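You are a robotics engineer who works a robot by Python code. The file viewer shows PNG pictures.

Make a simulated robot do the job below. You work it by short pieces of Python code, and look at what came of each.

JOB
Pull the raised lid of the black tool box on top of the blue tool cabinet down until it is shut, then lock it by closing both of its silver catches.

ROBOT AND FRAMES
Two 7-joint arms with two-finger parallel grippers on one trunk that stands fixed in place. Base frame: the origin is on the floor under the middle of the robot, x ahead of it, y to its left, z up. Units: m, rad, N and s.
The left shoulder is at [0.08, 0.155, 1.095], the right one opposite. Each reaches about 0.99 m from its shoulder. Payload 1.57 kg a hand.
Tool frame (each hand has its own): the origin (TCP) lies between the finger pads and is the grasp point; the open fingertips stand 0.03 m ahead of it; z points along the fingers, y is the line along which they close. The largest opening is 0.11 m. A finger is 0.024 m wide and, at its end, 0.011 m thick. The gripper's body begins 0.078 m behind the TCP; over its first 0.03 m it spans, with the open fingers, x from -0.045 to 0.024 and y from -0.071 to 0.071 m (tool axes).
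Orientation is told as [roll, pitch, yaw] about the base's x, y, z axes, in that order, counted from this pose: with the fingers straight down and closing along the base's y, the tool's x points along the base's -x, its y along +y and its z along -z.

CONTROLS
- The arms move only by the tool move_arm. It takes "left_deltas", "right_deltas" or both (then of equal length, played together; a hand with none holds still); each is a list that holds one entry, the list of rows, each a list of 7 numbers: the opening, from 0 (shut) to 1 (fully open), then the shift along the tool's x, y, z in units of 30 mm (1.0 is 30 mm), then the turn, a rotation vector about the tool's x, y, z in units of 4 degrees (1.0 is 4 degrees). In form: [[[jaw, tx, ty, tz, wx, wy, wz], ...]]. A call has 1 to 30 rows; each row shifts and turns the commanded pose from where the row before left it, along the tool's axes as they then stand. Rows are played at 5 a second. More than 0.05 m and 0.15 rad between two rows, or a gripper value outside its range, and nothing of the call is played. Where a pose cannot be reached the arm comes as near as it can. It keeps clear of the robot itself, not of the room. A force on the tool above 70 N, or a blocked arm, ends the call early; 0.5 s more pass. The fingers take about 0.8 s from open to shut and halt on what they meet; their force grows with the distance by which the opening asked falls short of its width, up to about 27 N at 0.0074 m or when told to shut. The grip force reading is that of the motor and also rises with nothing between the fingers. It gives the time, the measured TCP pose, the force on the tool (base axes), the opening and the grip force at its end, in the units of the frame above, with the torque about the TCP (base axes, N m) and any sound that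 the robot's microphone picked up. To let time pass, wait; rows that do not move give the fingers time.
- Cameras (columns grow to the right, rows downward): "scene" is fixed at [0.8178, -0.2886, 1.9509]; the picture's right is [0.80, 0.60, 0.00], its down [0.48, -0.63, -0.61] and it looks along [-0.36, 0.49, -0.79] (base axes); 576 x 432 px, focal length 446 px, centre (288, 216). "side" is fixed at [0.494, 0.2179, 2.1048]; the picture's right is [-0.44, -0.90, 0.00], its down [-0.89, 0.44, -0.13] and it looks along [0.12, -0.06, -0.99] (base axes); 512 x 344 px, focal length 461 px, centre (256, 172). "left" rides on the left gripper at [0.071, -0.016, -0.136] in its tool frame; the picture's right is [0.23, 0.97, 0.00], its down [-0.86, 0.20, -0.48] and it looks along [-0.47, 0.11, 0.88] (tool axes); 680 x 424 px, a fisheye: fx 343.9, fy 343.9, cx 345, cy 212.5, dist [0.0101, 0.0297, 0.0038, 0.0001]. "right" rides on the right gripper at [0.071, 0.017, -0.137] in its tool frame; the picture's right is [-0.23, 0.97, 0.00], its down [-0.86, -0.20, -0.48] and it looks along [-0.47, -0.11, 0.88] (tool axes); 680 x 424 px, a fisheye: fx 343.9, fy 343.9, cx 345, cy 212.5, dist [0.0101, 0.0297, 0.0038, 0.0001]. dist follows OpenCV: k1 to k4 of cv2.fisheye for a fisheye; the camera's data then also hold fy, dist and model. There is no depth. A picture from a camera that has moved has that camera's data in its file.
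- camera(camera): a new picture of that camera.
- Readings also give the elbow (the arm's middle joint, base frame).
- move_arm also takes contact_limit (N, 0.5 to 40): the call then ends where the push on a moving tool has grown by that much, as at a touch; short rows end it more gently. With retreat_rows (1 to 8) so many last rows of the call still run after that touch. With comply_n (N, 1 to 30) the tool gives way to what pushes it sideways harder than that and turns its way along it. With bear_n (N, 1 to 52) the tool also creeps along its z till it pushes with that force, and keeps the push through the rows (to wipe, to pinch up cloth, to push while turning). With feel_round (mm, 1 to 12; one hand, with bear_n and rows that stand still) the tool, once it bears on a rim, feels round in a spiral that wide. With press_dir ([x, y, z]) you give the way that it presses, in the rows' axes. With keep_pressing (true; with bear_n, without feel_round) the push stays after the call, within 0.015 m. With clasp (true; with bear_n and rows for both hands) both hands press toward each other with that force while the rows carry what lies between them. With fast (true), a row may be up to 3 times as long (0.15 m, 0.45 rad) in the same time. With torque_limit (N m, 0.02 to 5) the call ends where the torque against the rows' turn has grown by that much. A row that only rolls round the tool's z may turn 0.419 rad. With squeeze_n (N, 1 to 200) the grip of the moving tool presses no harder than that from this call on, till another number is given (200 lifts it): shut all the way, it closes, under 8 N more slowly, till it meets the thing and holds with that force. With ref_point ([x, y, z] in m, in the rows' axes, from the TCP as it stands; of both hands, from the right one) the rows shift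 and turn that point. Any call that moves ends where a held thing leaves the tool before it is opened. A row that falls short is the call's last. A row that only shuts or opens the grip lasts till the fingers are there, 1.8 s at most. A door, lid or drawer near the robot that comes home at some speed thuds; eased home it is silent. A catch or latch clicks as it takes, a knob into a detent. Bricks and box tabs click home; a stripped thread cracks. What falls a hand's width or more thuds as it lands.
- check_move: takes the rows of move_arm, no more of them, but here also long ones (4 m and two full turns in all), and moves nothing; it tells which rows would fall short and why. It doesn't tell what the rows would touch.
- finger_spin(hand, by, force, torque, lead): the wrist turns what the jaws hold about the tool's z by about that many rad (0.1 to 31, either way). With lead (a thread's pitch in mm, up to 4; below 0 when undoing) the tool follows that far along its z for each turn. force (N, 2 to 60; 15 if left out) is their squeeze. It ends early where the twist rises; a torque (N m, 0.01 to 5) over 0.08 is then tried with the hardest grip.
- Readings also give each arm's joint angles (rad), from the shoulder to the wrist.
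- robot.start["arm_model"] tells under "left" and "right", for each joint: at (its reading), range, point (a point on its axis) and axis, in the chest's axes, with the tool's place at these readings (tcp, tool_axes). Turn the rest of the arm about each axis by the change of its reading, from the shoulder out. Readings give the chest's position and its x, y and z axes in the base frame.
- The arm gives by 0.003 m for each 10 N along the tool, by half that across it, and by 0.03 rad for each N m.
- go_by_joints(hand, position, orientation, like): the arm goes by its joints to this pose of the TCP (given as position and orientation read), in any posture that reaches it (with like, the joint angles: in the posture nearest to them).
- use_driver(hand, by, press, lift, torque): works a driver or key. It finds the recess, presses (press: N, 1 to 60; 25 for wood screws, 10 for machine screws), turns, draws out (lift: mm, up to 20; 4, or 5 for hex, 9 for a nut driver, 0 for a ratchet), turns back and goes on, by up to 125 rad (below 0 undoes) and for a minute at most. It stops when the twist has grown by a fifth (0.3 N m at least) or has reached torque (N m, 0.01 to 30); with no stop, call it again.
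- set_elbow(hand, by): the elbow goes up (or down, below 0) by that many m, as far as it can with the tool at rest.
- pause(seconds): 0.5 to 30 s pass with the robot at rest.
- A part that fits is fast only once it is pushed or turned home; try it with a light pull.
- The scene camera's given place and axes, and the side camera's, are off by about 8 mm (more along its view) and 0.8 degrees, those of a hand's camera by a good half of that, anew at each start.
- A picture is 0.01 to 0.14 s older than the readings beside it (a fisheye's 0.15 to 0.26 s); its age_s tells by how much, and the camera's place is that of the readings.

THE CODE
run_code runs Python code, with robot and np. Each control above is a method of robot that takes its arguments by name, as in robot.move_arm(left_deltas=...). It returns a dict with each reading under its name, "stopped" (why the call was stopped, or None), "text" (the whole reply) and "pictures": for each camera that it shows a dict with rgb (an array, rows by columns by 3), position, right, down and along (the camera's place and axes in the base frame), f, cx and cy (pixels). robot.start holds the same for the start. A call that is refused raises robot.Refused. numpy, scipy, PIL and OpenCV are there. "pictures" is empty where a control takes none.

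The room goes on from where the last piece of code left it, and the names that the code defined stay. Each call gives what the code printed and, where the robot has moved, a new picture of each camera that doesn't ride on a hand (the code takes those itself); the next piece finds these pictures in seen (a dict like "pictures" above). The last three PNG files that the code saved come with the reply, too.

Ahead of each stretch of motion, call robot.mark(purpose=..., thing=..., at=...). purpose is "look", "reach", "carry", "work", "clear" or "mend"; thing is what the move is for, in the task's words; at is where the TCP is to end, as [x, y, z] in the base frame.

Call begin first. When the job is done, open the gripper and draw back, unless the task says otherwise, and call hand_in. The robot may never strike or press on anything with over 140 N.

Request:
begin()

```text
The code runs in /workdir/runs/start0.
clock: 0.0
left_position: [0.357, 0.248, 1.4278]
left_orientation: [0.002, 0.0, -0.002]
left_ft_force: [-0.2, -1.4, 0.5]
left_ft_torque: [-0.02, 0.0, -0.01]
left_finger_gap: 0.1099
left_finger_force: 0.0
left_joint angles: [0.834, -0.195, 0.607, 1.251, -0.049, 2.011, -0.257]
left_elbow: [0.0689, 0.1706, 1.4863]
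right_position: [0.3396, -0.1044, 1.429]
right_orientation: [0.001, -0.002, -0.001]
right_ft_force: [-0.3, -0.7, 0.6]
right_ft_torque: [0.0, -0.01, -0.01]
right_finger_gap: 0.11
right_finger_force: 0.1
right_joint angles: [0.585, -0.223, 0.791, 1.316, 0.002, 2.011, 0.192]
right_elbow: [0.0423, -0.162, 1.4869]
chest position: [0.0817, 0.0006, 1.0934]
chest axes: [[1.0, -0.0004, -0.0017], [0.0004, 1.0, -0.0002], [0.0017, 0.0002, 1.0]]
at 0 s; pictures: scene, side
```

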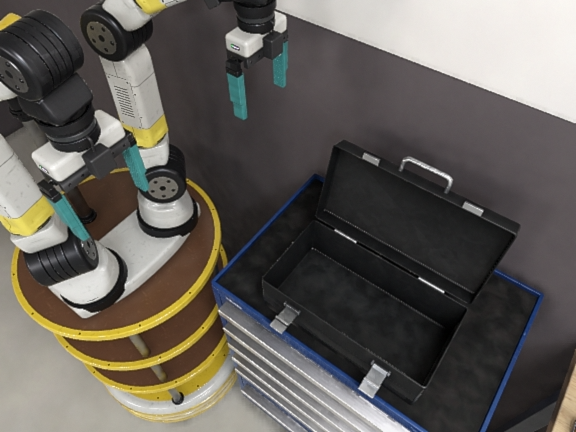

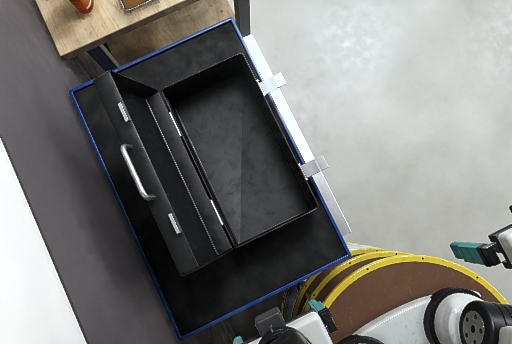

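```python
from PIL import Image
import cv2, json
print(robot.start.keys())
print(robot.start['arm_model'])
P0 = robot.start['pictures']
for k,p in P0.items():
    print(k, {a:b for a,b in p.items() if a!='rgb'})
def save(p,name,crop=None,s=1,gamma=1.0):
    im=p['rgb'] if isinstance(p,dict) else p
    im=np.array(im)
    if crop: im=im[crop[1]:crop[3],crop[0]:crop[2]]
    if gamma!=1.0: im=(255*(im/255.)**gamma).astype(np.uint8)
    im=cv2.resize(im,None,fx=s,fy=s,interpolation=cv2.INTER_CUBIC)
    Image.fromarray(im).save(name)
save(P0['scene'],'a.png',(200,120,560,432),3.5,0.65)
save(P0['side'],'b.png',(60,10,370,344),3.5,0.65)
r=robot.camera(camera='left'); print(r.keys())
pl=r['pictures']['left']; pr=robot.camera(camera='right')['pictures']['right']
print({a:b for a,b in pl.items() if a!='rgb'})
save(np.vstack([pl['rgb'],pr['rgb']]),'c.png',None,1.5,0.8)
```

```text
dict_keys(['stopped', 'text', 'clock', 'left_position', 'left_orientation', 'left_ft_force', 'left_ft_torque', 'left_finger_gap', 'left_finger_force', 'left_joint angles', 'left_elbow', 'right_position', 'right_orientation', 'right_ft_force', 'right_ft_torque', 'right_finger_gap', 'right_finger_force', 'right_joint angles', 'right_elbow', 'chest position', 'chest axes', 'pictures', 'arm_model'])
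{'left': {'at': [0.83339, -0.19478, 0.60668, 1.2521, -0.04957, 2.01027, -0.25604], 'range': [[-2.25147, 2.25147], [-1.46608, 2.05949], [-2.56563, 2.56563], [0.03491, 2.56563], [-2.86234, 2.86234], [-2.00713, 2.00713], [-3.00197, 3.00197]], 'point': [[-0.0016, 0.1309, -0.1478], [-0.0019, 0.1547, 0.0003], [-0.0174, 0.1565, 0.1169], [-0.0165, 0.1696, 0.3938], [0.0643, 0.1927, 0.4763], [0.271, 0.2468, 0.5778], [0.2713, 0.2468, 0.5078]], 'axis': [[-0.0017, 0.1591, 0.9873], [-0.74, 0.6638, -0.1082], [0.1318, -0.0146, -0.9912], [-0.232, 0.9717, -0.0452], [-0.8739, -0.2286, -0.4289], [-0.2529, 0.9675, -0.0004], [-0.0039, -0.0006, 1.0]], 'slides': [False, False, False, False, False, False, False], 'tcp': [0.272, 0.2469, 0.3348], 'tool_axes': [[-1.0, 0.0004, -0.0039], [0.0004, 1.0, 0.0006], [0.0039, 0.0006, -1.0]]}, 'right': {'at': [0.58538, -0.22427, 0.79081, 1.31685, 0.00157, 2.01044, 0.19146], 'range': [[-2.25147, 2.25147], [-1.46608, 2.05949], [-2.56563, 2.56563], [0.03491, 2.56563], [-2.86234, 2.86234], [-2.00713, 2.00713], [-3.00197, 3.00197]], 'point': [[-0.0016, -0.1313, -0.1479], [-0.0019, -0.1553, 0.0002], [-0.0239, -0.1593, 0.1157], [-0.0381, -0.1615, 0.3926], [0.0442, -0.1455, 0.4753], [0.2538, -0.105, 0.5772], [0.2541, -0.1049, 0.5072]], 'axis': [[0.0017, 0.1595, -0.9872], [0.5523, 0.8228, 0.1339], [-0.187, -0.0343, 0.9818], [-0.1891, 0.982, -0.0018], [0.8861, 0.1714, 0.4307], [-0.1898, 0.9818, -0.0003], [0.0055, 0.0008, -1.0]], 'slides': [False, False, False, False, False, False, False], 'tcp': [0.2551, -0.1048, 0.3342], 'tool_axes': [[-1.0, 0.0005, -0.0055], [0.0005, 1.0, 0.0008], [0.0055, 0.0008, -1.0]]}}
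scene {'position': array([ 0.8178, -0.2886,  1.9509]), 'right': array([0.8002, 0.5998, 0.    ]), 'down': array([ 0.4759, -0.6349, -0.6086]), 'along': array([-0.365 ,  0.487 , -0.7935]), 'f': 446.1, 'cx': 288.0, 'cy': 216.0, 'age_s': 0.104}
right {'position': array([ 0.2698, -0.0873,  1.5644]), 'right': array([2.280e-01, 9.736e-01, 6.000e-04]), 'down': array([ 0.8543, -0.2003,  0.4797]), 'along': array([ 0.4672, -0.1089, -0.8775]), 'f': 343.9, 'cx': 345.0, 'cy': 212.5, 'fy': 343.9, 'dist': array([0.0101, 0.0297, 0.0038, 0.0001]), 'model': 'fisheye', 'age_s': 0.211}
left {'position': array([0.286 , 0.2312, 1.5629]), 'right': array([-2.271e-01,  9.738e-01, -3.000e-04]), 'down': array([0.8549, 0.1994, 0.479 ]), 'along': array([ 0.4665,  0.1085, -0.8779]), 'f': 343.9, 'cx': 345.0, 'cy': 212.5, 'fy': 343.9, 'dist': array([0.0101, 0.0297, 0.0038, 0.0001]), 'model': 'fisheye', 'age_s': 0.172}
side {'position': array([0.494 , 0.2179, 2.1048]), 'right': array([-0.4411, -0.8975,  0.    ]), 'down': array([-0.8896,  0.4372, -0.1318]), 'along': array([ 0.1183, -0.0581, -0.9913]), 'f': 460.6, 'cx': 256.0, 'cy': 172.0, 'age_s': 0.118}
dict_keys(['stopped', 'text', 'taken', 'pictures'])
{'position': array([0.286 , 0.2312, 1.5629]), 'right': array([-2.271e-01,  9.738e-01, -3.000e-04]), 'down': array([0.8549, 0.1994, 0.479 ]), 'along': array([ 0.4665,  0.1085, -0.8779]), 'f': 343.9, 'cx': 345.0, 'cy': 212.5, 'fy': 343.9, 'dist': array([0.0101, 0.0297, 0.0038, 0.0001]), 'model': 'fisheye', 'age_s': 0.172}
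at 0 s; pictures: a.png, b.png, c.png
```

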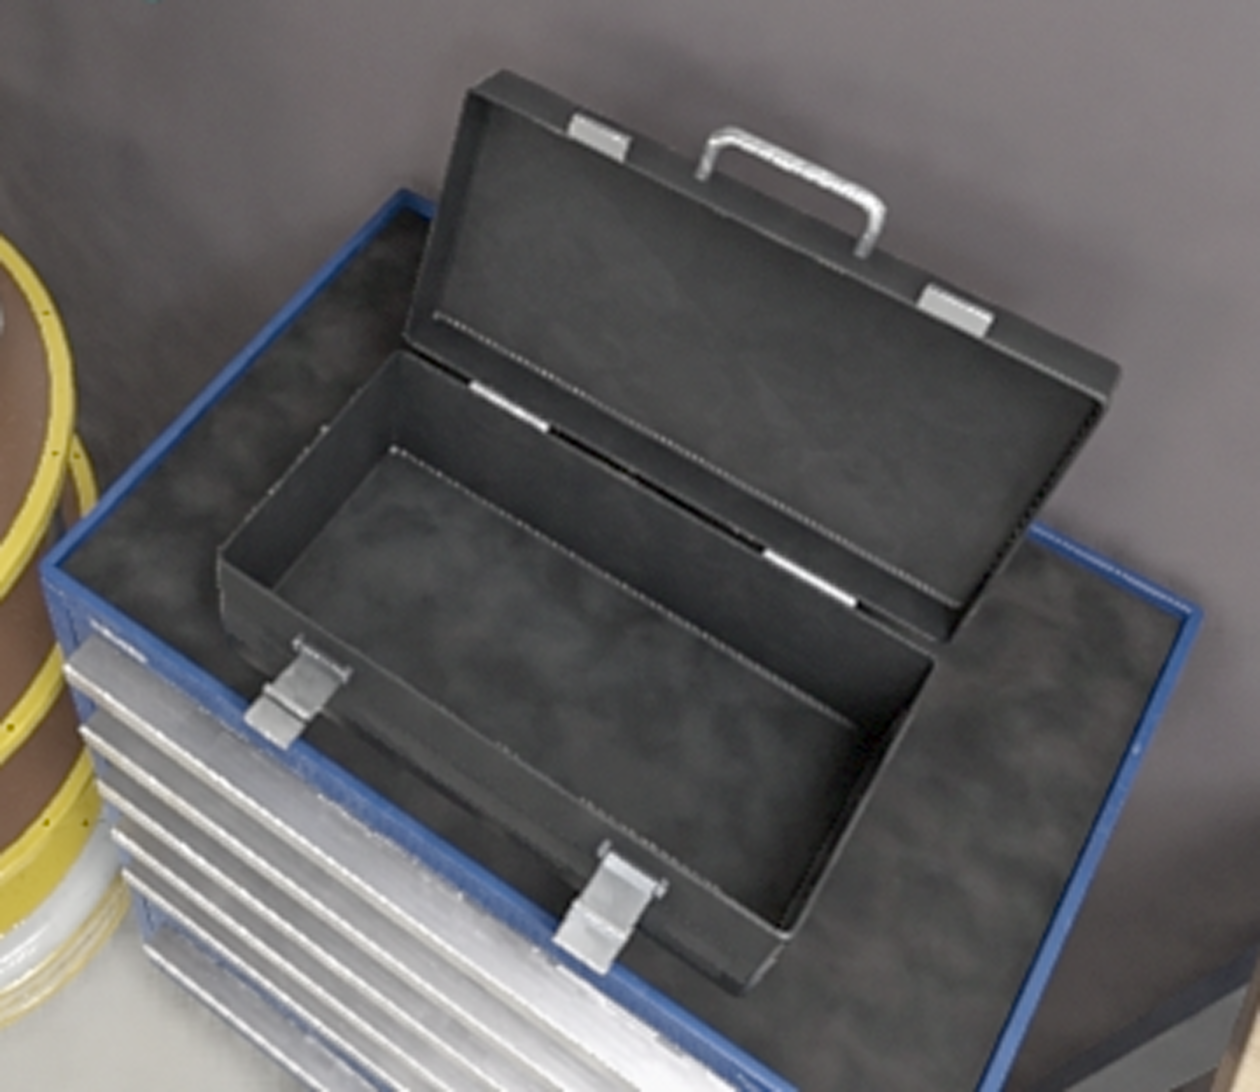

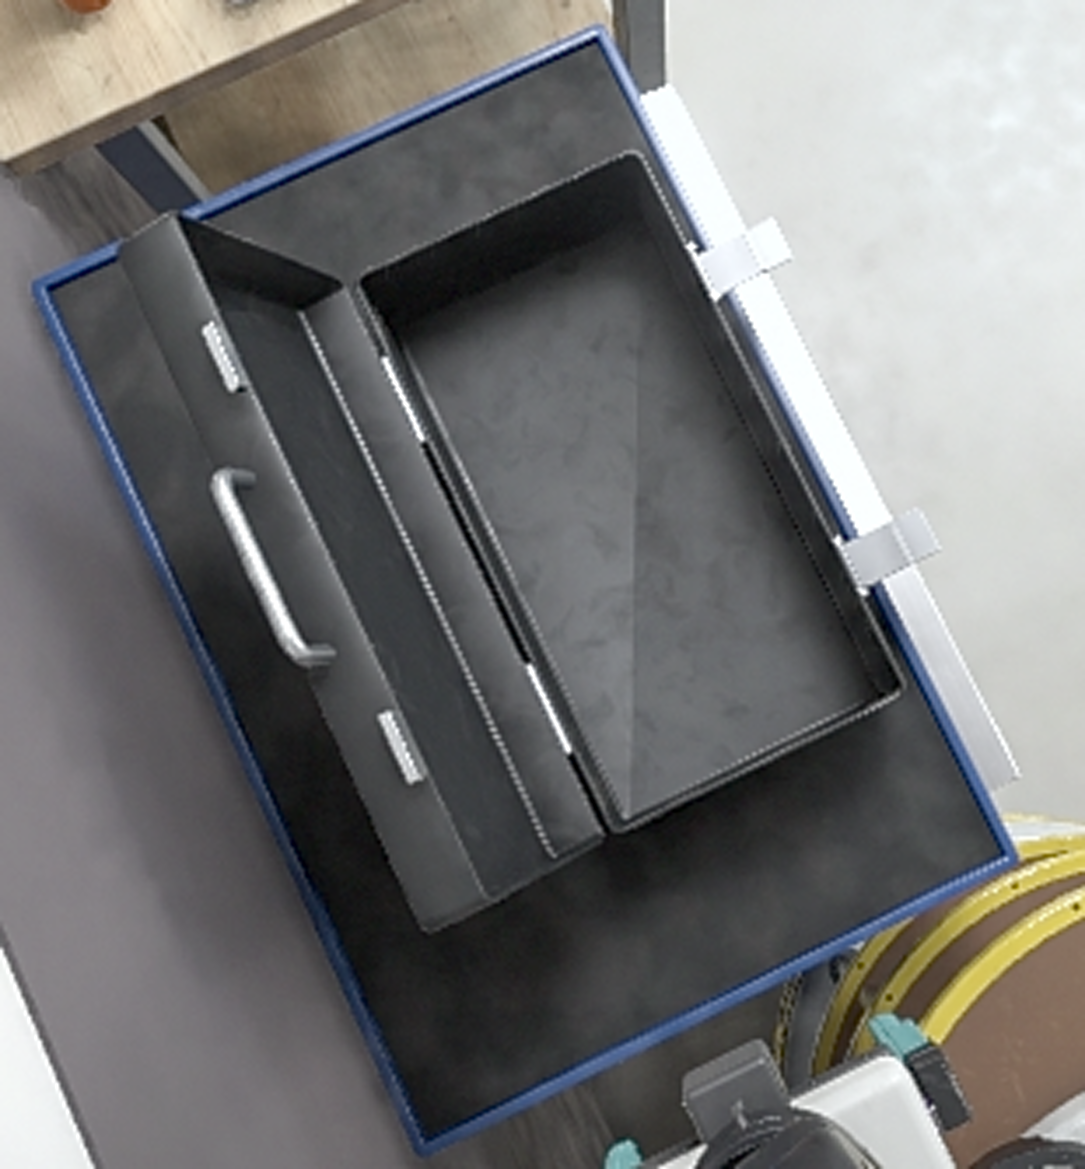

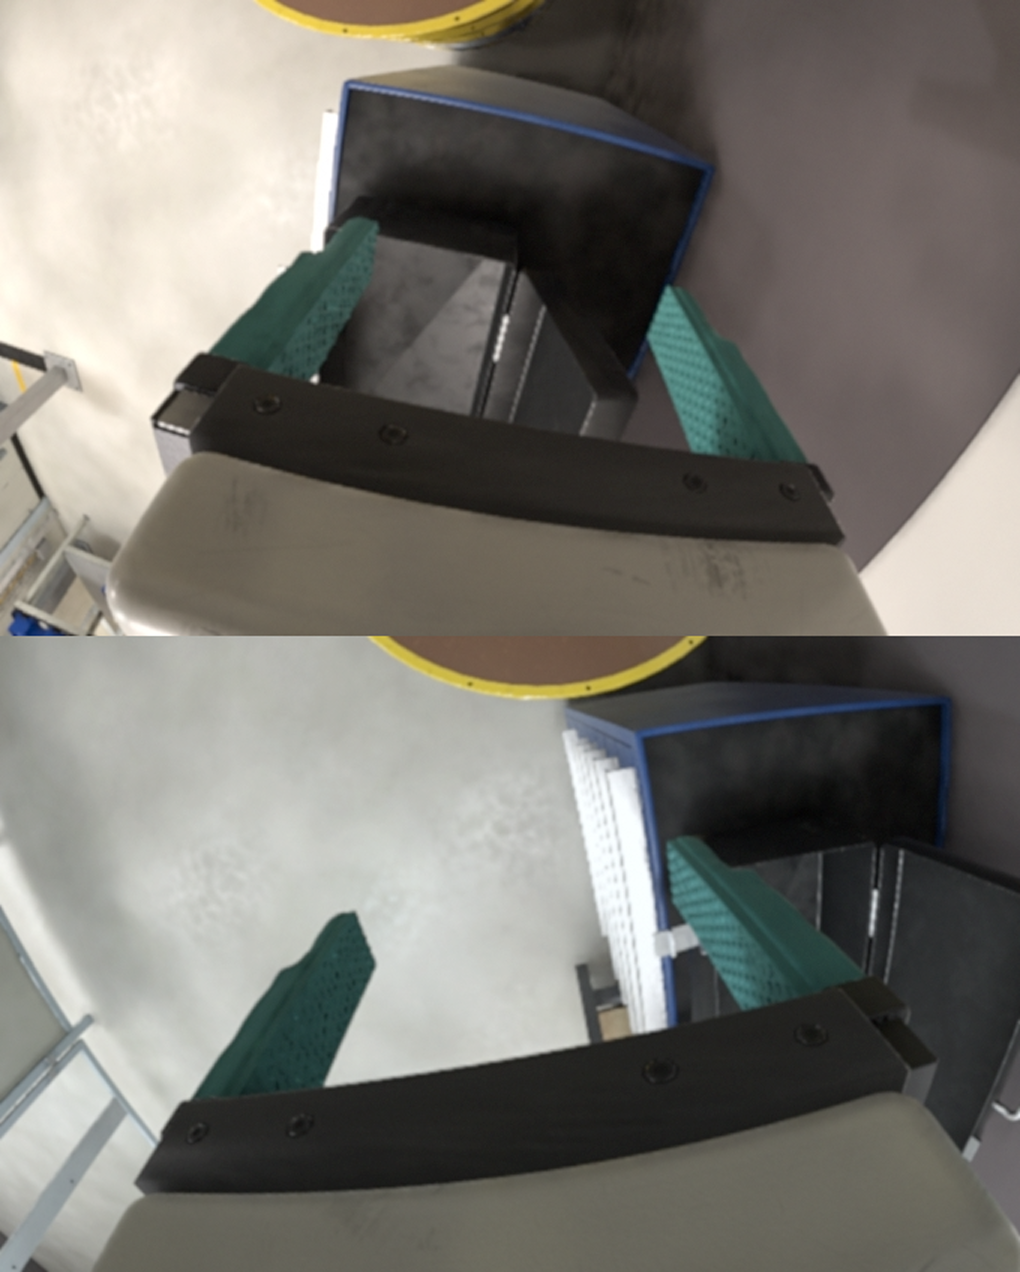

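```python
from scipy.spatial.transform import Rotation as Rot
from scipy.optimize import least_squares
np.set_printoptions(precision=4,suppress=True,linewidth=150)
def camR(p): return np.array([p['right'],p['down'],p['along']]).T
def ray(p,uv):
    if p.get('model')=='fisheye':
        K=np.array([[p['f'],0,p['cx']],[0,p['fy'],p['cy']],[0,0,1.]])
        x,y=cv2.fisheye.undistortPoints(np.array([[uv]],float),K,np.array(p['dist'],float))[0,0]
    else:
        x,y=(uv[0]-p['cx'])/p['f'],(uv[1]-p['cy'])/p['f']
    d=camR(p)@np.array([x,y,1.]); return np.array(p['position']),d/np.linalg.norm(d)
def proj(p,X):
    c=camR(p).T@(np.array(X)-p['position'])
    if p.get('model')=='fisheye':
        r=np.hypot(c[0],c[1]); th=np.arctan2(r,c[2]); k=p['dist']
        td=th*(1+k[0]*th**2+k[1]*th**4+k[2]*th**6+k[3]*th**8)
        return np.array([p['cx']+p['f']*td*c[0]/r,p['cy']+p['fy']*td*c[1]/r])
    return np.array([p['cx']+p['f']*c[0]/c[2],p['cy']+p['f']*c[1]/c[2]])
def tri(obs):
    A=np.zeros((3,3));b=np.zeros(3)
    for p,uv in obs:
        o,d=ray(p,uv);M=np.eye(3)-np.outer(d,d);A+=M;b+=M@o
    X=np.linalg.solve(A,b)
    return X,[np.round(proj(p,X)-uv,1) for p,uv in obs]
fa=lambda u,v:np.array([u/3.5+200,v/3.5+120]); fb=lambda u,v:np.array([u/3.5+60,v/3.5+10])
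C={'rimFL':((222,553),(903,692)),'rimFR':((790,935),(640,152)),'rimBL':((402,352),(617,830)),'rimBR':((935,660),(357,282)),
'lidrimL':((470,92),(488,900)),'lidtopL':((503,70),(428,932)),'lidrimR':((1105,400),(180,215)),'lidtopR':((1120,365),(118,245)),
'cabFL':((45,570),(1015,860)),'cabBL':((402,190),(420,1152)),'cabBR':((1200,610),(35,287)),
'h1a':((472,384),(570,753)),'h1b':((548,428),(528,663)),'h2a':((766,552),(423,441)),'h2b':((856,603),(385,358)),
'hfootL':((703,176),(330,657)),'hfootR':((863,252),(252,480)),'hcornL':((722,135),(298,655)),'hcornR':((878,203),(220,482)),
'keepL':((598,137),(402,746)),'keepR':((956,310),(223,356)),
'c1tipL':((246,716),(942,549)),'c1tipR':((287,747),(920,508)),'c2tipL':((556,938),(791,256)),'c2tipR':((603,973),(773,218)),
'c1pivL':((299,643),(864,592)),'c1pivR':((349,675),(838,540)),'c2pivL':((604,850),(716,296)),'c2pivR':((664,887),(692,246))}
T={}
for k,(a,b) in C.items():
    X,e=tri([(P0['scene'],fa(*a)),(P0['side'],fb(*b))]);T[k]=X;print(k,X,e)
save(P0['scene'],'a.png',(255,290,320,345),16,0.8)
save(P0['scene'],'b.png',(345,350,410,405),16,0.8)
save(P0['side'],'c.png',(240,60,345,190),9,1.3)
```

```text
rimFL [0.4828 0.0704 1.0906] [array([0.6, 0.1]), array([0.5, 0.3])]
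rimFR [0.8712 0.0659 1.1014] [array([ 0., -0.]), array([-0.,  0.])]
rimBL [0.4841 0.2684 1.0906] [array([1. , 0.1]), array([0.9, 0.5])]
rimBR [0.8714 0.2662 1.0979] [array([ 1.6, -0. ]), array([1.1, 0.9])]
lidrimL [0.4818 0.3303 1.2867] [array([1.7, 0. ]), array([1.8, 1.1])]
lidtopL [0.482  0.3661 1.2783] [array([1., 0.]), array([1. , 0.6])]
lidrimR [0.8697 0.3243 1.2987] [array([ 1.3, -0.1]), array([0.9, 0.8])]
lidtopR [0.8704 0.3599 1.2913] [array([ 2.5, -0.3]), array([1.9, 1.5])]
cabFL [0.3431 0.0356 0.9675] [array([0.7, 0.1]), array([0.7, 0.3])]
cabBL [0.346  0.4839 0.9786] [array([2.1, 0.1]), array([2.3, 1.4])]
cabBR [1.0079 0.4783 0.9931] [array([ 1.8, -0.1]), array([1.2, 1. ])]
h1a [0.539  0.2735 1.093 ] [array([1.3, 0. ]), array([1.2, 0.7])]
h1b [0.6003 0.2723 1.0958] [array([1.7, 0. ]), array([1.5, 0.9])]
h2a [0.7577 0.272  1.0984] [array([ 1.5, -0. ]), array([1.1, 0.8])]
h2b [0.8173 0.2711 1.1005] [array([ 1.3, -0. ]), array([0.9, 0.7])]
hfootL [0.6279 0.3513 1.2877] [array([ 1.2, -0.1]), array([1. , 0.7])]
hfootR [0.7275 0.3489 1.292 ] [array([ 1.1, -0.1]), array([0.9, 0.7])]
hcornL [0.6302 0.3599 1.3159] [array([ 1.7, -0.1]), array([1.5, 1. ])]
hcornR [0.724  0.3582 1.3221] [array([ 1.7, -0.2]), array([1.4, 1.1])]
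keepL [0.5683 0.3348 1.297 ] [array([ 2.2, -0.1]), array([2.1, 1.4])]
keepR [0.7876 0.3331 1.3021] [array([ 2.6, -0.3]), array([2.1, 1.6])]
c1tipL [0.5544 0.0018 1.0661] [array([0.4, 0. ]), array([0.3, 0.2])]
c1tipR [0.5852 0.0018 1.0635] [array([0.3, 0. ]), array([0.2, 0.1])]
c2tipL [0.7726 0.0017 1.0693] [array([0.9, 0.1]), array([0.6, 0.4])]
c2tipR [0.802  0.0009 1.0688] [array([0.6, 0. ]), array([0.3, 0.3])]
c1pivL [0.5513 0.0598 1.0657] [array([0.6, 0. ]), array([0.5, 0.3])]
c1pivR [0.5891 0.06   1.068 ] [array([0.5, 0. ]), array([0.4, 0.2])]
c2pivL [0.7692 0.0589 1.0716] [array([0.9, 0. ]), array([0.6, 0.5])]
c2pivR [0.8062 0.059  1.0758] [array([0.7, 0. ]), array([0.4, 0.3])]
at 0 s; pictures: a.png, b.png, c.png
```

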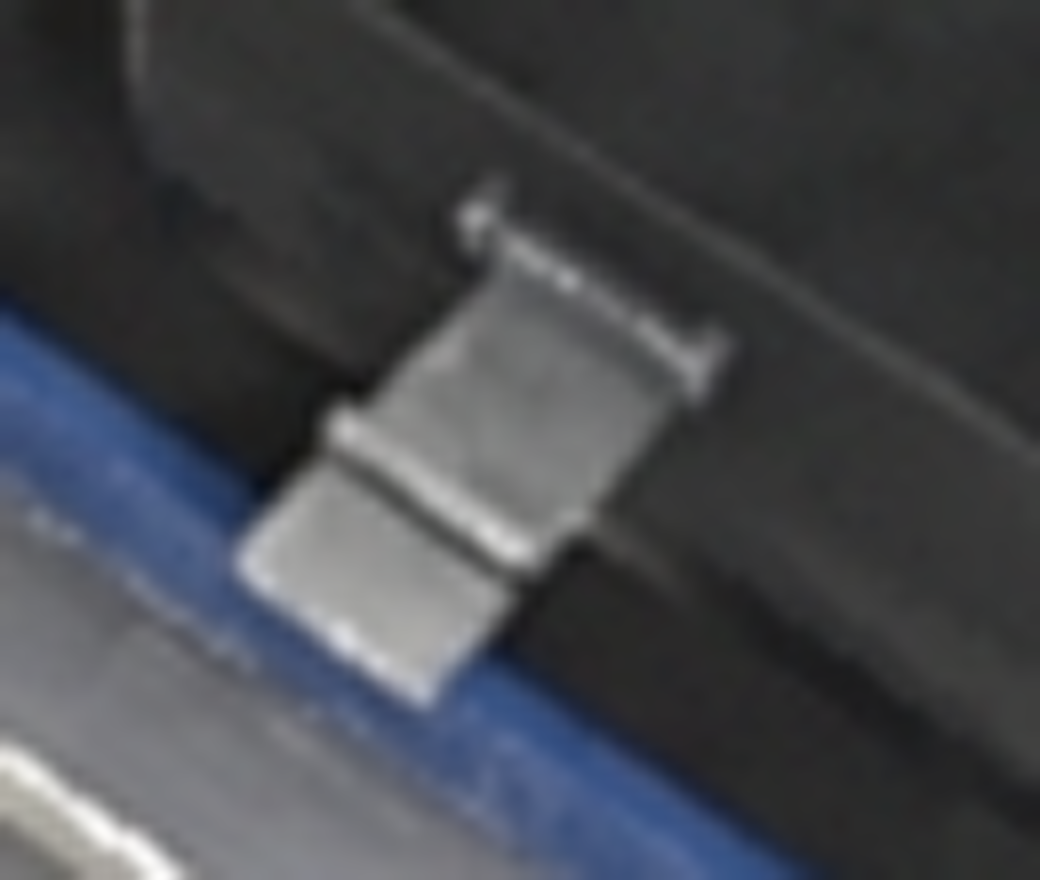

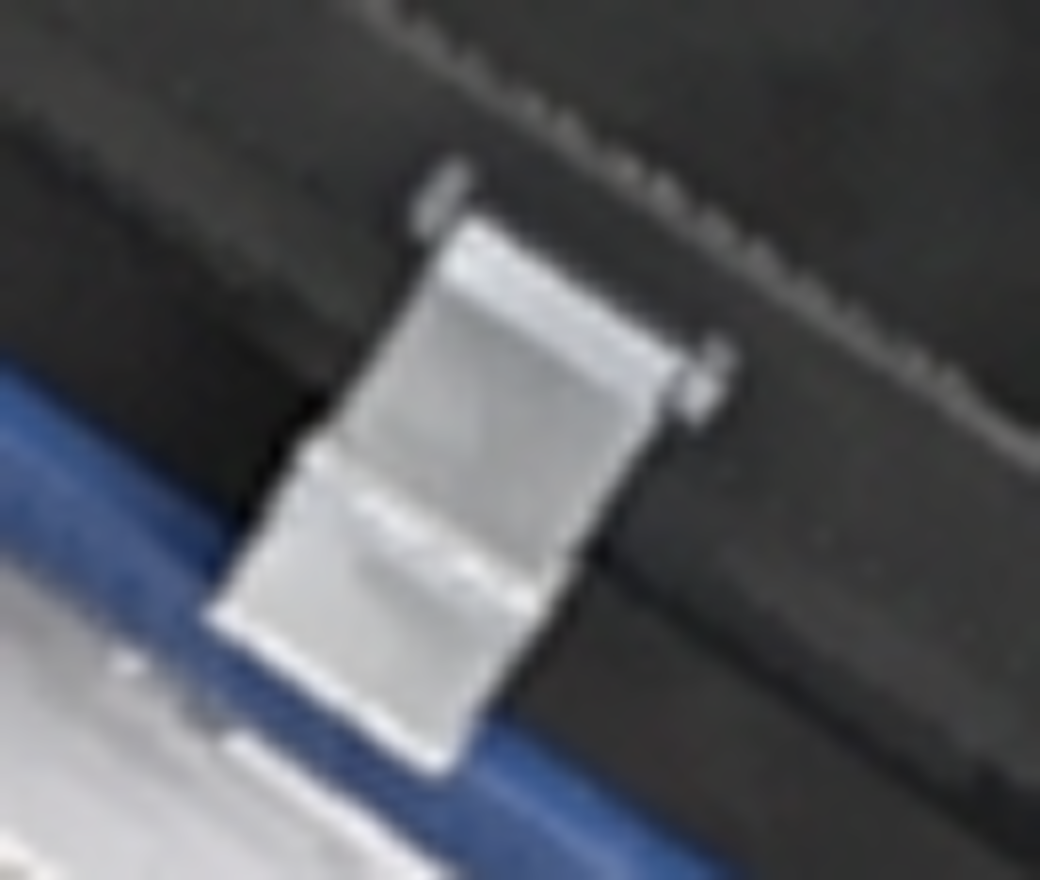

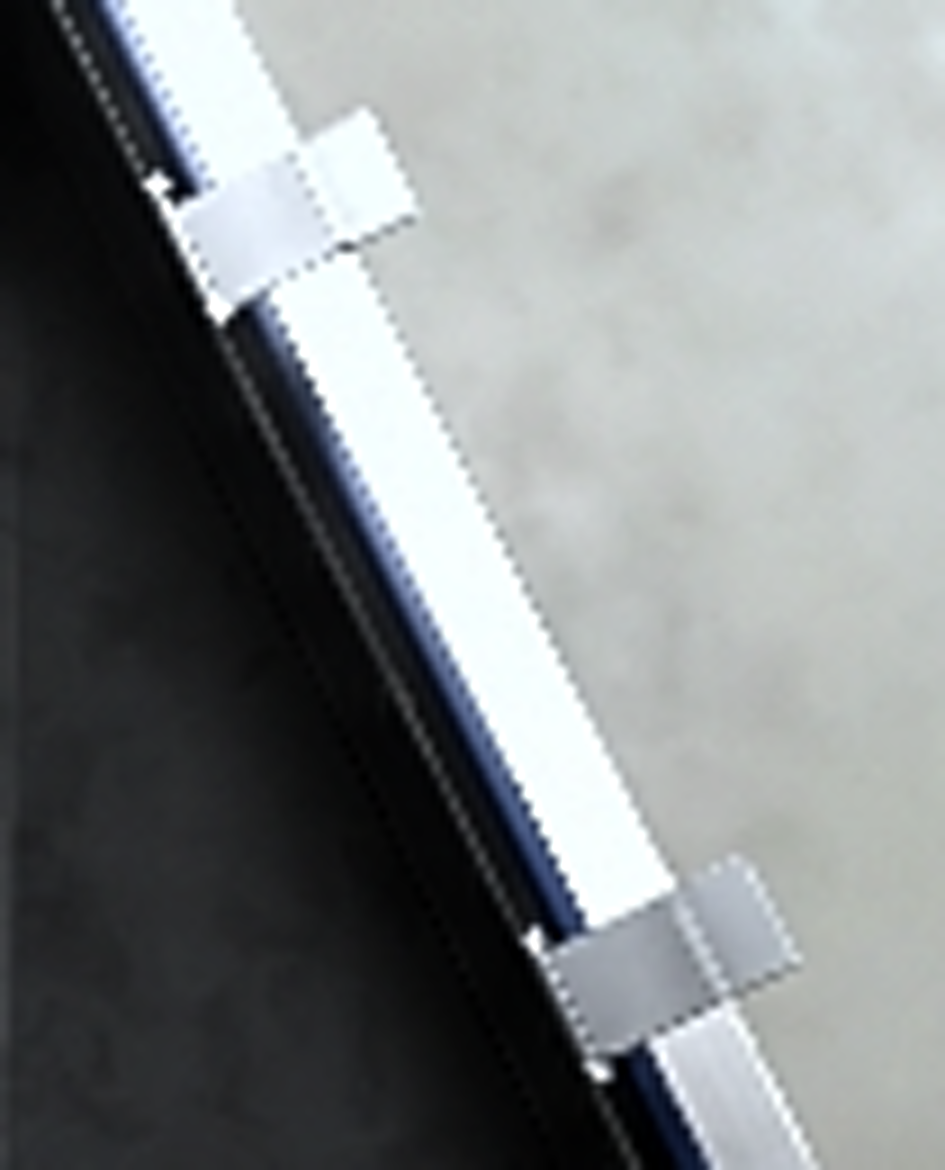

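```python
save(pl,'a.png',(190,30,500,310),4,0.6)
save(pr,'b.png',(380,20,680,360),3.5,0.6)
im1=cv2.resize(P0['scene']['rgb'][40:280,40:300],None,fx=4,fy=4,interpolation=cv2.INTER_CUBIC)
def Rtool(rpy): return Rot.from_euler('xyz',rpy).as_matrix()@np.diag([-1,1,-1.])
st=robot.start
for h in ['left','right']:
    R=Rtool(st[h+'_orientation']);p=np.array(st[h+'_position'])
    for sy in(-1,1):
        for sx in (-1,1):
            for yy in (0.055,0.066):
                X=p+R@np.array([sx*0.012,sy*yy,0.03]);u=(proj(P0['scene'],X)-[40,40])*4
                cv2.circle(im1,(int(u[0]),int(u[1])),2,(255,0,0),-1)
Image.fromarray(im1).save('c.png')
```

```text
at 0 s; pictures: a.png, b.png, c.png
```

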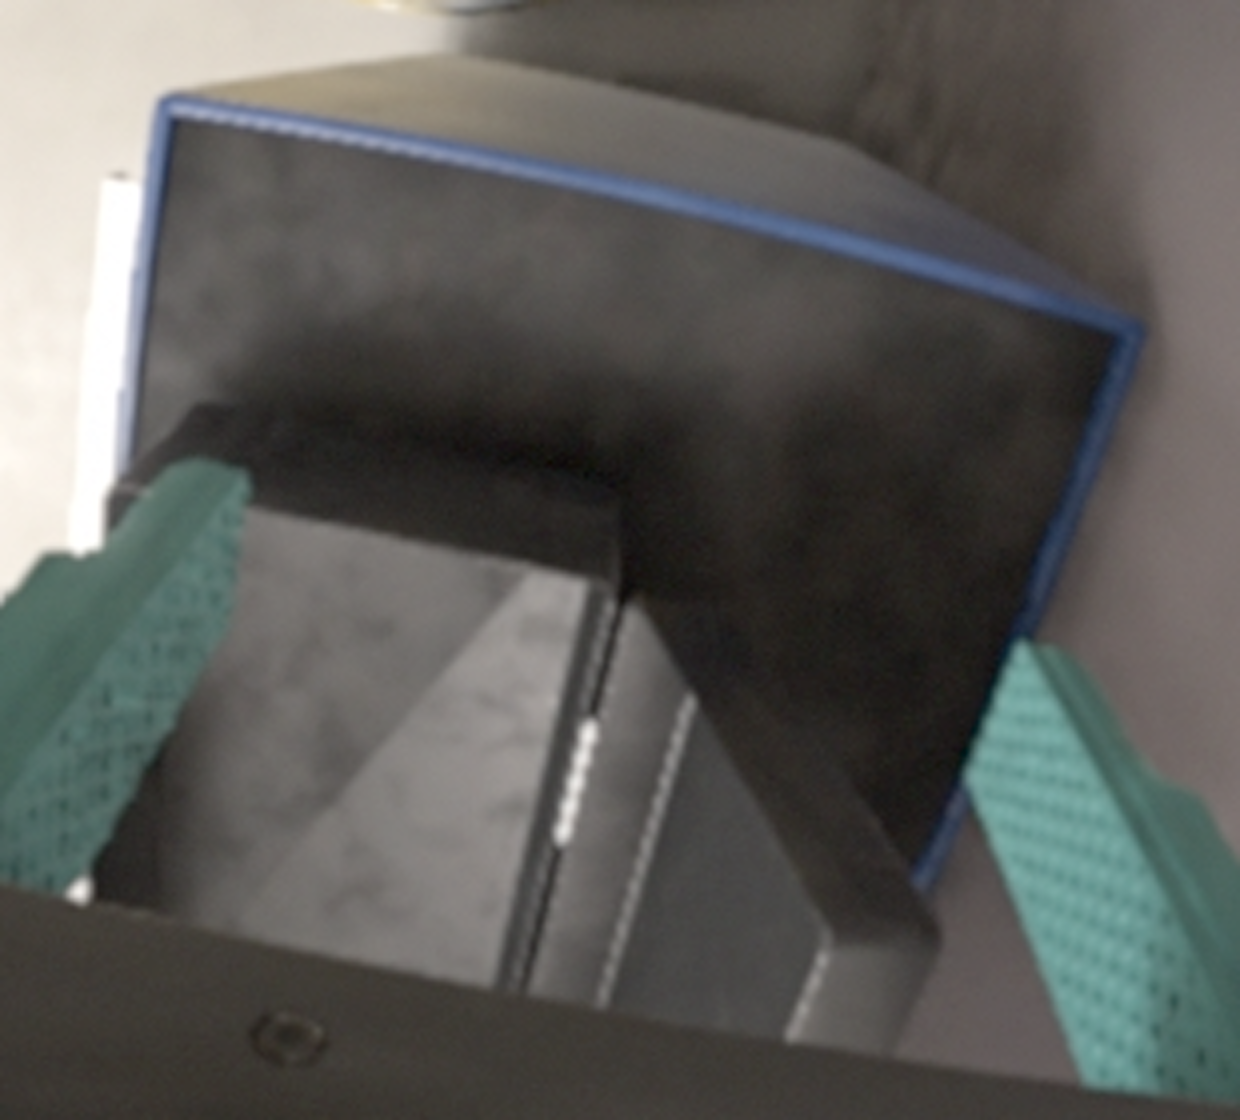

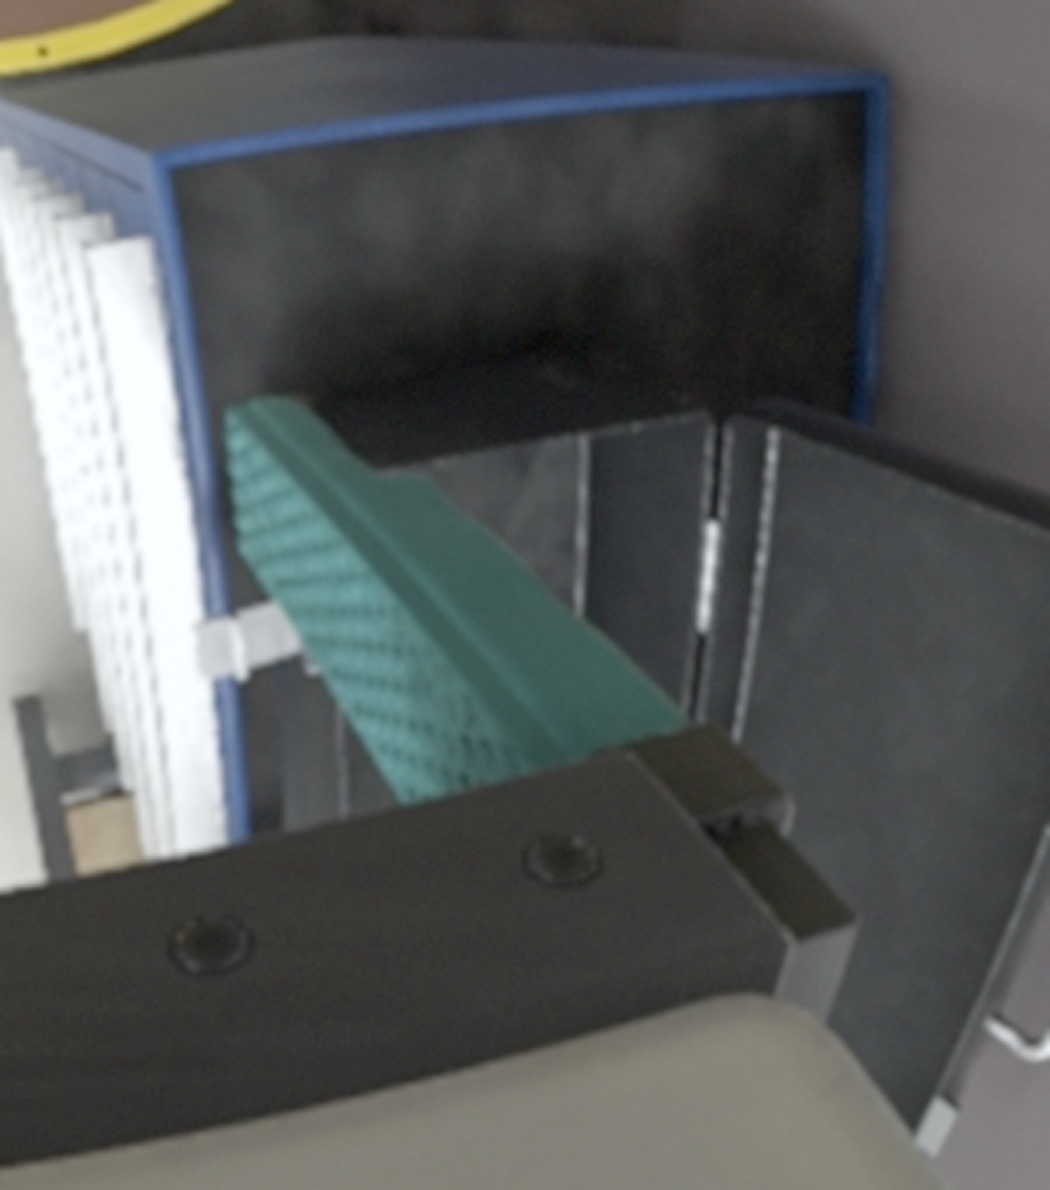

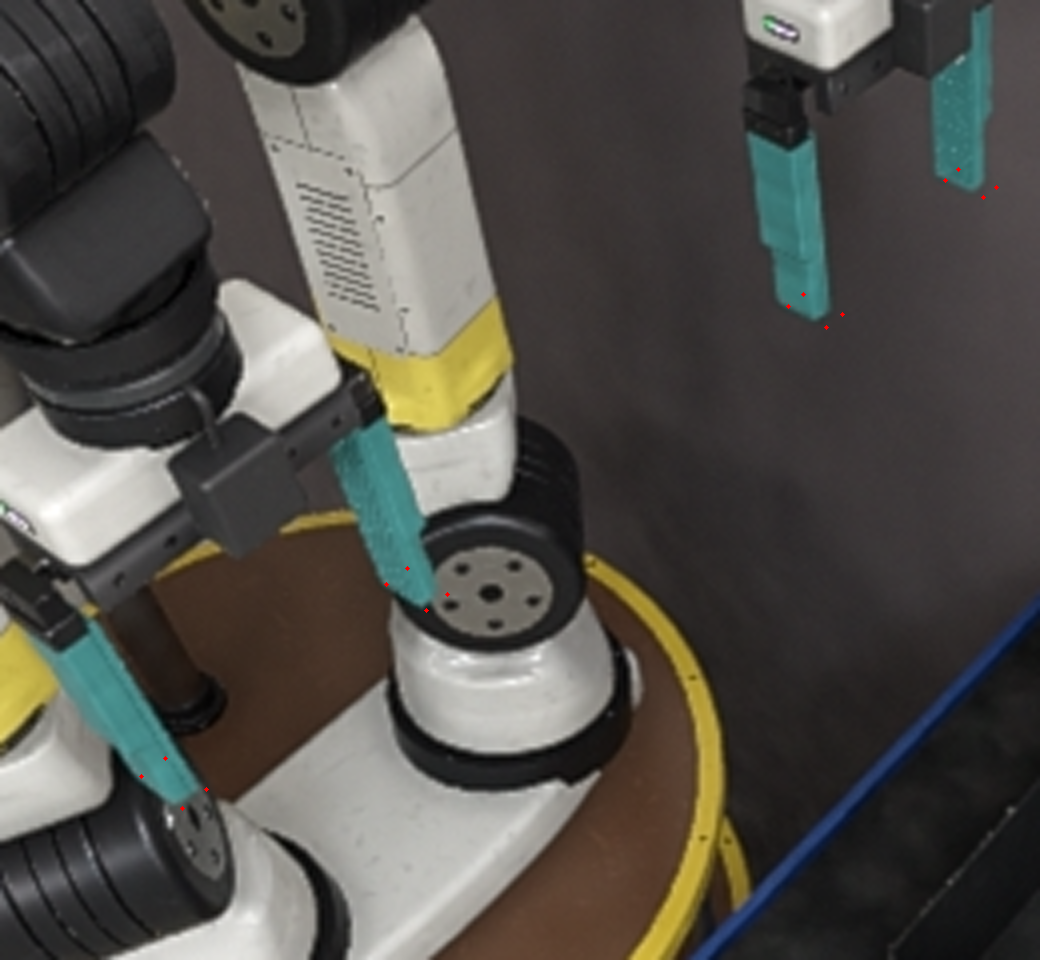

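```python
fl=lambda u,v:np.array([u/4+190,v/4+30]); fr=lambda u,v:np.array([u/3.5+380,v/3.5+20]); fc=lambda u,v:np.array([u/4+40,v/4+40])
OBS=[] # (camname, pic, pointname or known xyz, uv, sigma)
for k,(a,b) in C.items():
    OBS.append(('scene',P0['scene'],k,fa(*a),0.7));OBS.append(('side',P0['side'],k,fb(*b),0.7))
for k,uv in {'cabFL':(160,97),'cabBL':(1146,326),'rimFL':(110,490),'rimBL':(615,585),'h1a':(591,722),'h1b':(562,843),'lidrimL':(828,945),'lidtopL':(940,935)}.items(): OBS.append(('left',pl,k,fl(*uv),1.))
for k,uv in {'cabFL':(154,153),'cabBL':(888,73),'rimBL':(713,413),'h1a':(712,520),'h1b':(703,632),'c1tipL':(196,622),'c1tipR':(203,680),'hfootR':(988,1023),'keepR':(938,1126)}.items(): OBS.append(('right',pr,k,fr(*uv),1.))
def toolpt(st,h,v): return np.array(st[h+'_position'])+Rtool(st[h+'_orientation'])@np.array(v)
for h,sy,uv in [('left',-1,(805,305)),('left',1,(961,177)),('right',1,(412,586)),('right',-1,(171,783))]:
    OBS.append(('scene',P0['scene'],toolpt(st,h,[0,sy*0.0605,0.03]),fc(*uv),1.2))
LEVEL=[['rimFL','rimFR','rimBL','rimBR'],['cabFL','cabBL','cabBR'],['h1a','h1b','h2a','h2b'],['lidrimL','lidrimR'],['lidtopL','lidtopR'],['keepL','keepR'],['hfootL','hfootR'],['hcornL','hcornR'],['c1pivL','c1pivR','c2pivL','c2pivR'],['c1tipL','c1tipR'],['c2tipL','c2tipR']]
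CAMS=['scene','side','left','right']
def corr(p,x):
    q=dict(p);R=camR(p);R2=R@Rot.from_rotvec(x[3:]).as_matrix()
    q['position']=np.array(p['position'])+R@x[:3];q['right'],q['down'],q['along']=R2.T;return q
def BA():
    global CX,T
    names=sorted({o[2] for o in OBS if isinstance(o[2],str)})
    for n in names:
        if n not in T: T[n]=tri([(o[1],o[3]) for o in OBS if isinstance(o[2],str) and o[2]==n])[0]
    def res(x,ret=False):
        cx={c:x[6*i:6*i+6] for i,c in enumerate(CAMS)};pts=dict(zip(names,x[24:].reshape(-1,3)));r=[]
        for c,p,k,uv,s in OBS: r+=list((proj(corr(p,cx[c]),pts[k] if isinstance(k,str) else k)-uv)/s)
        if ret: return cx,pts,np.array(r).reshape(-1,2)
        for c in CAMS:
            f=1 if c in('scene','side') else 0.55
            r+=list(cx[c]/(f*np.array([.005,.005,.008,.008,.008,.008])))
        for g in LEVEL:
            z=np.array([pts[k][2] for k in g]);r+=list((z-z.mean())/0.0005)
        return np.array(r)
    s=least_squares(res,np.r_[np.zeros(24),np.concatenate([T[n] for n in names])],loss='soft_l1',f_scale=2,x_scale=0.005)
    CX,pts,r=res(s.x,True);T.update(pts)
    for c in CAMS: print(c,CX[c])
    cov=np.linalg.inv(s.jac.T@s.jac);sd=np.sqrt(np.diag(cov))[24:].reshape(-1,3)
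    for n,d in zip(names,sd): print(n,T[n],d)
    print('rms',r.std());
    for o,e in zip(OBS,r):
        if np.abs(e).max()>1.5: print('big',o[0],o[2],e)
BA()
```

```text
scene [ 0.0004  0.0028 -0.0017 -0.0004  0.0026  0.0087]
side [ 0.0002 -0.0051  0.0051 -0.0096 -0.0009 -0.0069]
left [ 0.0003 -0.0012 -0.0071  0.0015 -0.0023  0.0008]
right [ 0.0006 -0.0002  0.0046 -0.0029 -0.0018 -0.0018]
c1pivL [0.5499 0.0615 1.0543] [0.0022 0.0022 0.0043]
c1pivR [0.5879 0.0619 1.0543] [0.0022 0.0022 0.0043]
c1tipL [0.5523 0.0035 1.0517] [0.0021 0.002  0.0041]
c1tipR [0.5841 0.0034 1.0517] [0.0021 0.002  0.0041]
c2pivL [0.7702 0.061  1.0543] [0.0027 0.0024 0.0043]
c2pivR [0.8082 0.0617 1.0543] [0.0028 0.0025 0.0043]
c2tipL [0.7736 0.0032 1.0496] [0.0027 0.0024 0.0048]
c2tipR [0.8036 0.0024 1.0495] [0.0028 0.0024 0.0048]
cabBL [0.3409 0.4926 0.9614] [0.0026 0.0042 0.0051]
cabBR [1.0166 0.4918 0.9614] [0.0044 0.0049 0.0051]
cabFL [0.3409 0.0361 0.9613] [0.0023 0.002  0.0051]
h1a [0.5382 0.277  1.0809] [0.002  0.0027 0.0039]
h1b [0.5999 0.277  1.0809] [0.0022 0.0027 0.0039]
h2a [0.7592 0.2771 1.0808] [0.0027 0.003  0.0039]
h2b [0.82   0.2768 1.0808] [0.0029 0.0031 0.0039]
hcornL [0.6312 0.3632 1.308 ] [0.0021 0.003  0.0031]
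hcornR [0.7263 0.3639 1.3081] [0.0024 0.0031 0.0031]
hfootL [0.6286 0.355  1.2785] [0.0021 0.0029 0.0031]
hfootR [0.7297 0.354  1.2786] [0.0024 0.003  0.0031]
keepL [0.5689 0.3384 1.2882] [0.002  0.0028 0.003 ]
keepR [0.7906 0.3385 1.2882] [0.0026 0.003  0.003 ]
lidrimL [0.4827 0.3324 1.2827] [0.0018 0.0025 0.0029]
lidrimR [0.8742 0.3304 1.2827] [0.003  0.0032 0.0029]
lidtopL [0.4817 0.3675 1.2722] [0.0019 0.0028 0.003 ]
lidtopR [0.8755 0.3678 1.2725] [0.003  0.0033 0.003 ]
rimBL [0.4815 0.2727 1.0788] [0.002  0.0027 0.0039]
rimBR [0.8748 0.2715 1.0788] [0.0032 0.0032 0.0039]
rimFL [0.4814 0.0721 1.079 ] [0.002  0.002  0.0039]
rimFR [0.8751 0.069  1.0789] [0.0031 0.0026 0.0039]
rms 0.4965396653346481
big scene lidtopL [-1.6166 -0.2526]
at 0 s; pictures: none, as the robot has not moved
```

```python
from scipy.spatial.transform import Slerp
def RT(p,a):
    p,a=np.radians([p,a]);z=np.array([np.sin(a),np.cos(a)*np.cos(p),-np.cos(a)*np.sin(p)]);y=np.array([0,np.sin(p),np.cos(p)])
    return np.array([np.cross(y,z),y,z]).T
def pose(st,h): return np.array(st[h+'_position']),Rtool(st[h+'_orientation'])
def rows_from(p,R,way):
    rows=[]
    for q,S,g in way:
        rows.append([float(np.clip(g/0.11,0,1))]+list(map(float,R.T@(q-p)/0.03))+list(map(float,np.degrees(Rot.from_matrix(R.T@S).as_rotvec())/4)));p,R=q,S
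    return [rows]
def ease(n): 
    t=np.arange(1,n+1)/n; return t*t*(3-2*t)
def bez(ctrl,t):
    c=[np.array(x,float) for x in ctrl]
    while len(c)>1: c=[(1-t)*a+t*b for a,b in zip(c,c[1:])]
    return c[0]
def curve(ctrl,R0,R1,g0,g1,n):
    sl=Slerp([0,1],Rot.from_matrix([R0,R1]))
    return [(bez(ctrl,t),sl(min(t,1)).as_matrix(),g0+(g1-g0)*t) for t in ease(n)]
H=np.array([0.277,1.081]); bar0=np.array([0.677,0.364,1.311])
def barat(phi): # phi: degrees closed from open
    v=bar0[1:]-H;c,s=np.cos(np.radians(phi)),np.sin(np.radians(phi))
    return np.r_[bar0[0],H+np.array([c*v[0]-s*v[1],s*v[0]+c*v[1]])]
print(barat(105))
aL=25
RL0=RT(88,aL)
wayL=[(bar0-RL0[:,2]*0.08,RL0,0.04),(bar0-RL0[:,2]*0.014,RL0,0.04)]
for f in np.linspace(0,1,8)[1:]:
    R=RT(88-58*f,aL);wayL.append((barat(105*f)-R[:,2]*0.014,R,0))
RR=RT(20,15)
wait=np.array([0.43,-0.28,1.08])
wayR=[(wait,RR,0)]*len(wayL)
r=robot.check_move(left_deltas=rows_from(*pose(st,'left'),wayL),right_deltas=rows_from(*pose(st,'right'),wayR));print(r)
wayR=[(wait,RR,0)]+[(np.array(q),RR,0) for q in [(0.56,-0.015,1.03),(0.56,0.025,1.10),(0.56,-0.05,1.08),(0.78,-0.06,1.03),(0.78,-0.015,1.03),(0.78,0.025,1.10)]]
r=robot.check_move(right_deltas=rows_from(*pose(st,'right'),wayR));print(r)
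AM=robot.start['arm_model'];CP=np.array(st['chest position']);CA=np.array(st['chest axes']).T
def fk(h,q):
    m=AM[h];R=np.eye(3);t=np.zeros(3);pts=[]
    for i in range(7):
        p=np.array(m['point'][i]);pts.append(R@p+t)
        Ri=Rot.from_rotvec(np.array(m['axis'][i])*(q[i]-m['at'][i])).as_matrix()
        t=t+R@(p-Ri@p);R=R@Ri
    pts.append(R@np.array(m['tcp'])+t)
    return np.array(pts)@CA.T+CP, CA@R@np.array(m['tool_axes']).T
def ik(h,p,R,q0):
    rg=np.array(AM[h]['range']);q0=np.clip(q0,rg[:,0]+1e-3,rg[:,1]-1e-3)
    def f(q):
        P,S=fk(h,q);return np.r_[(P[-1]-p)*100,Rot.from_matrix(R.T@S).as_rotvec()*30,(q-q0)*0.3]
    return least_squares(f,q0,bounds=(rg[:,0],rg[:,1])).x
for h,way in(('left',wayL),('right',wayR)):
    q=np.array(st[h+'_joint angles']);p0,R0=pose(st,h)
    for p,R,g in way:
        for pp,SS,_ in curve([p0,p],R0,R,0,0,6): q=ik(h,pp,SS,q)
        p0,R0=p,R;P,_=fk(h,q);print(h,q.round(2),'elb',P[3].round(3),'wr',P[5].round(3),'tcp',P[-1].round(3))
```

```text
[0.677  0.0323 1.1055]
{'stopped': None, 'text': 'every row is in reach', 'every row is in reach': '', 'pictures': {}}
{'stopped': None, 'text': 'every row is in reach', 'every row is in reach': '', 'pictures': {}}
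left [ 0.58  0.41  0.67  0.77 -0.42  1.57 -0.16] elb [0.247 0.291 1.424] wr [0.54  0.354 1.604] tcp [0.643 0.361 1.383]
left [ 0.63  0.42  0.67  0.95 -0.41  1.39 -0.13] elb [0.246 0.3   1.421] wr [0.568 0.356 1.544] tcp [0.671 0.364 1.324]
left [ 0.47  0.36  0.64  1.05 -0.57  1.38  0.01] elb [0.239 0.265 1.437] wr [0.568 0.26  1.555] tcp [0.671 0.299 1.338]
left [ 0.29  0.34  0.63  1.14 -0.76  1.4   0.18] elb [0.241 0.236 1.444] wr [0.568 0.163 1.544] tcp [0.671 0.233 1.336]
left [ 0.11  0.38  0.61  1.23 -0.95  1.45  0.35] elb [0.254 0.208 1.443] wr [0.568 0.071 1.513] tcp [0.671 0.17  1.316]
left [-0.05  0.45  0.58  1.31 -1.11  1.51  0.51] elb [0.277 0.179 1.434] wr [ 0.568 -0.013  1.462] tcp [0.671 0.114 1.282]
left [-0.18  0.55  0.54  1.38 -1.24  1.58  0.65] elb [0.305 0.146 1.417] wr [ 0.568 -0.083  1.394] tcp [0.671 0.069 1.234]
left [-0.28  0.67  0.48  1.43 -1.35  1.64  0.77] elb [0.334 0.111 1.392] wr [ 0.568 -0.136  1.312] tcp [0.671 0.037 1.176]
left [-0.34  0.8   0.42  1.47 -1.43  1.69  0.88] elb [0.362 0.078 1.358] wr [ 0.568 -0.169  1.222] tcp [0.671 0.021 1.112]
right [ 0.92  0.37  0.08  2.04  0.83  1.52 -1.09] elb [ 0.189 -0.348  1.42 ] wr [ 0.367 -0.501  1.16 ] tcp [ 0.43 -0.28  1.08]
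right [ 0.47  0.55  0.35  2.14  1.33  0.93 -1.13] elb [ 0.296 -0.299  1.39 ] wr [ 0.497 -0.236  1.11 ] tcp [ 0.56  -0.015  1.03 ]
right [ 0.4   0.41  0.4   2.13  1.36  0.9  -0.96] elb [ 0.259 -0.269  1.426] wr [ 0.497 -0.196  1.18 ] tcp [0.56  0.025 1.1  ]
right [ 0.51  0.44  0.32  2.1   1.23  1.03 -0.97] elb [ 0.259 -0.295  1.416] wr [ 0.497 -0.271  1.16 ] tcp [ 0.56 -0.05  1.08]
right [ 0.31  0.95  0.23  1.23  1.04  1.12 -0.59] elb [ 0.407 -0.281  1.273] wr [ 0.717 -0.281  1.11 ] tcp [ 0.78 -0.06  1.03]
right [ 0.26  0.95  0.25  1.27  1.07  1.04 -0.6 ] elb [ 0.411 -0.263  1.278] wr [ 0.717 -0.236  1.11 ] tcp [ 0.78  -0.015  1.03 ]
right [ 0.18  0.85  0.25  1.26  1.06  1.02 -0.47] elb [ 0.396 -0.239  1.313] wr [ 0.717 -0.196  1.18 ] tcp [0.78  0.025 1.1  ]
at 0 s; pictures: scene, side
```

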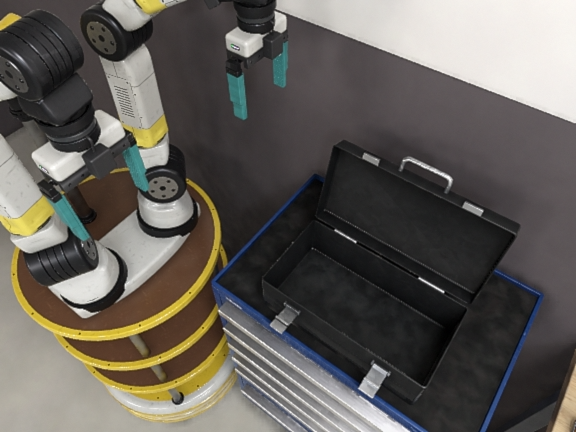

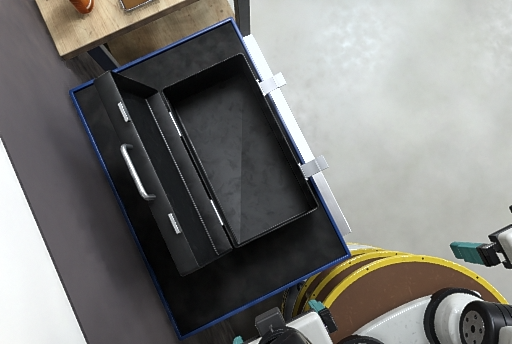

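```python
def show(r,hs=('left','right')):
    print('stopped',r['stopped'],'clock',r['clock'])
    for h in hs: print(h,r[h+'_position'],r[h+'_orientation'],'F',r[h+'_ft_force'],'T',r[h+'_ft_torque'],'gap',r[h+'_finger_gap'],r[h+'_finger_force'],'elbow',r[h+'_elbow'])
    for l in r['text'].split('\n'):
        if not l.startswith(('left_','right_','chest','clock')): print('  >',l)
preL=bar0-RL0[:,2]*0.075
wait=np.array([0.45,-0.24,1.04])
pL,RL=pose(st,'left');pR,RR0=pose(st,'right')
wl=curve([pL,preL-RL0[:,2]*0.06,preL],RL,RL0,0.11,0.045,15)
wr=curve([pR,[0.40,-0.22,1.22],wait],RR0,RR,0.11,0.0,15)
ld,rd=rows_from(pL,RL,wl),rows_from(pR,RR0,wr)
c=robot.check_move(left_deltas=ld,right_deltas=rd);print(c['text'])
if 'every row is in reach' in c['text']:
    robot.mark(purpose='reach',thing='raised lid of the black tool box (its handle)',at=list(map(float,bar0-RL0[:,2]*0.014)))
    st=robot.move_arm(left_deltas=ld,right_deltas=rd);show(st);print(preL)
    st1=st
    pl1=robot.camera(camera='left')['pictures']['left'];pr1=robot.camera(camera='right')['pictures']['right']
    save(pl1,'a.png',None,2,0.7);save(pr1,'b.png',None,2,0.7)
```

```text
every row is in reach
stopped None clock 4.2
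left [0.644, 0.3605, 1.3803] [0.032, -0.437, -0.013] F [-0.5, 0.1, 0.8] T [0.0, -0.02, 0.01] gap 0.0449 0.1 elbow [0.2392, 0.2988, 1.4248]
right [0.4495, -0.2392, 1.0393] [1.23, -0.087, -0.242] F [0.4, 0.3, 0.1] T [-0.02, 0.0, 0.0] gap 0.0002 21.4 elbow [0.2166, -0.3494, 1.4087]
  > left joints allow a turn about the tool's z of: [2.967, -3.316]
  > right joints allow a turn about the tool's z of: [4.363, -1.92]
[0.6453 0.3616 1.3789]
at 4 s; pictures: scene, side, a.png, b.png
```

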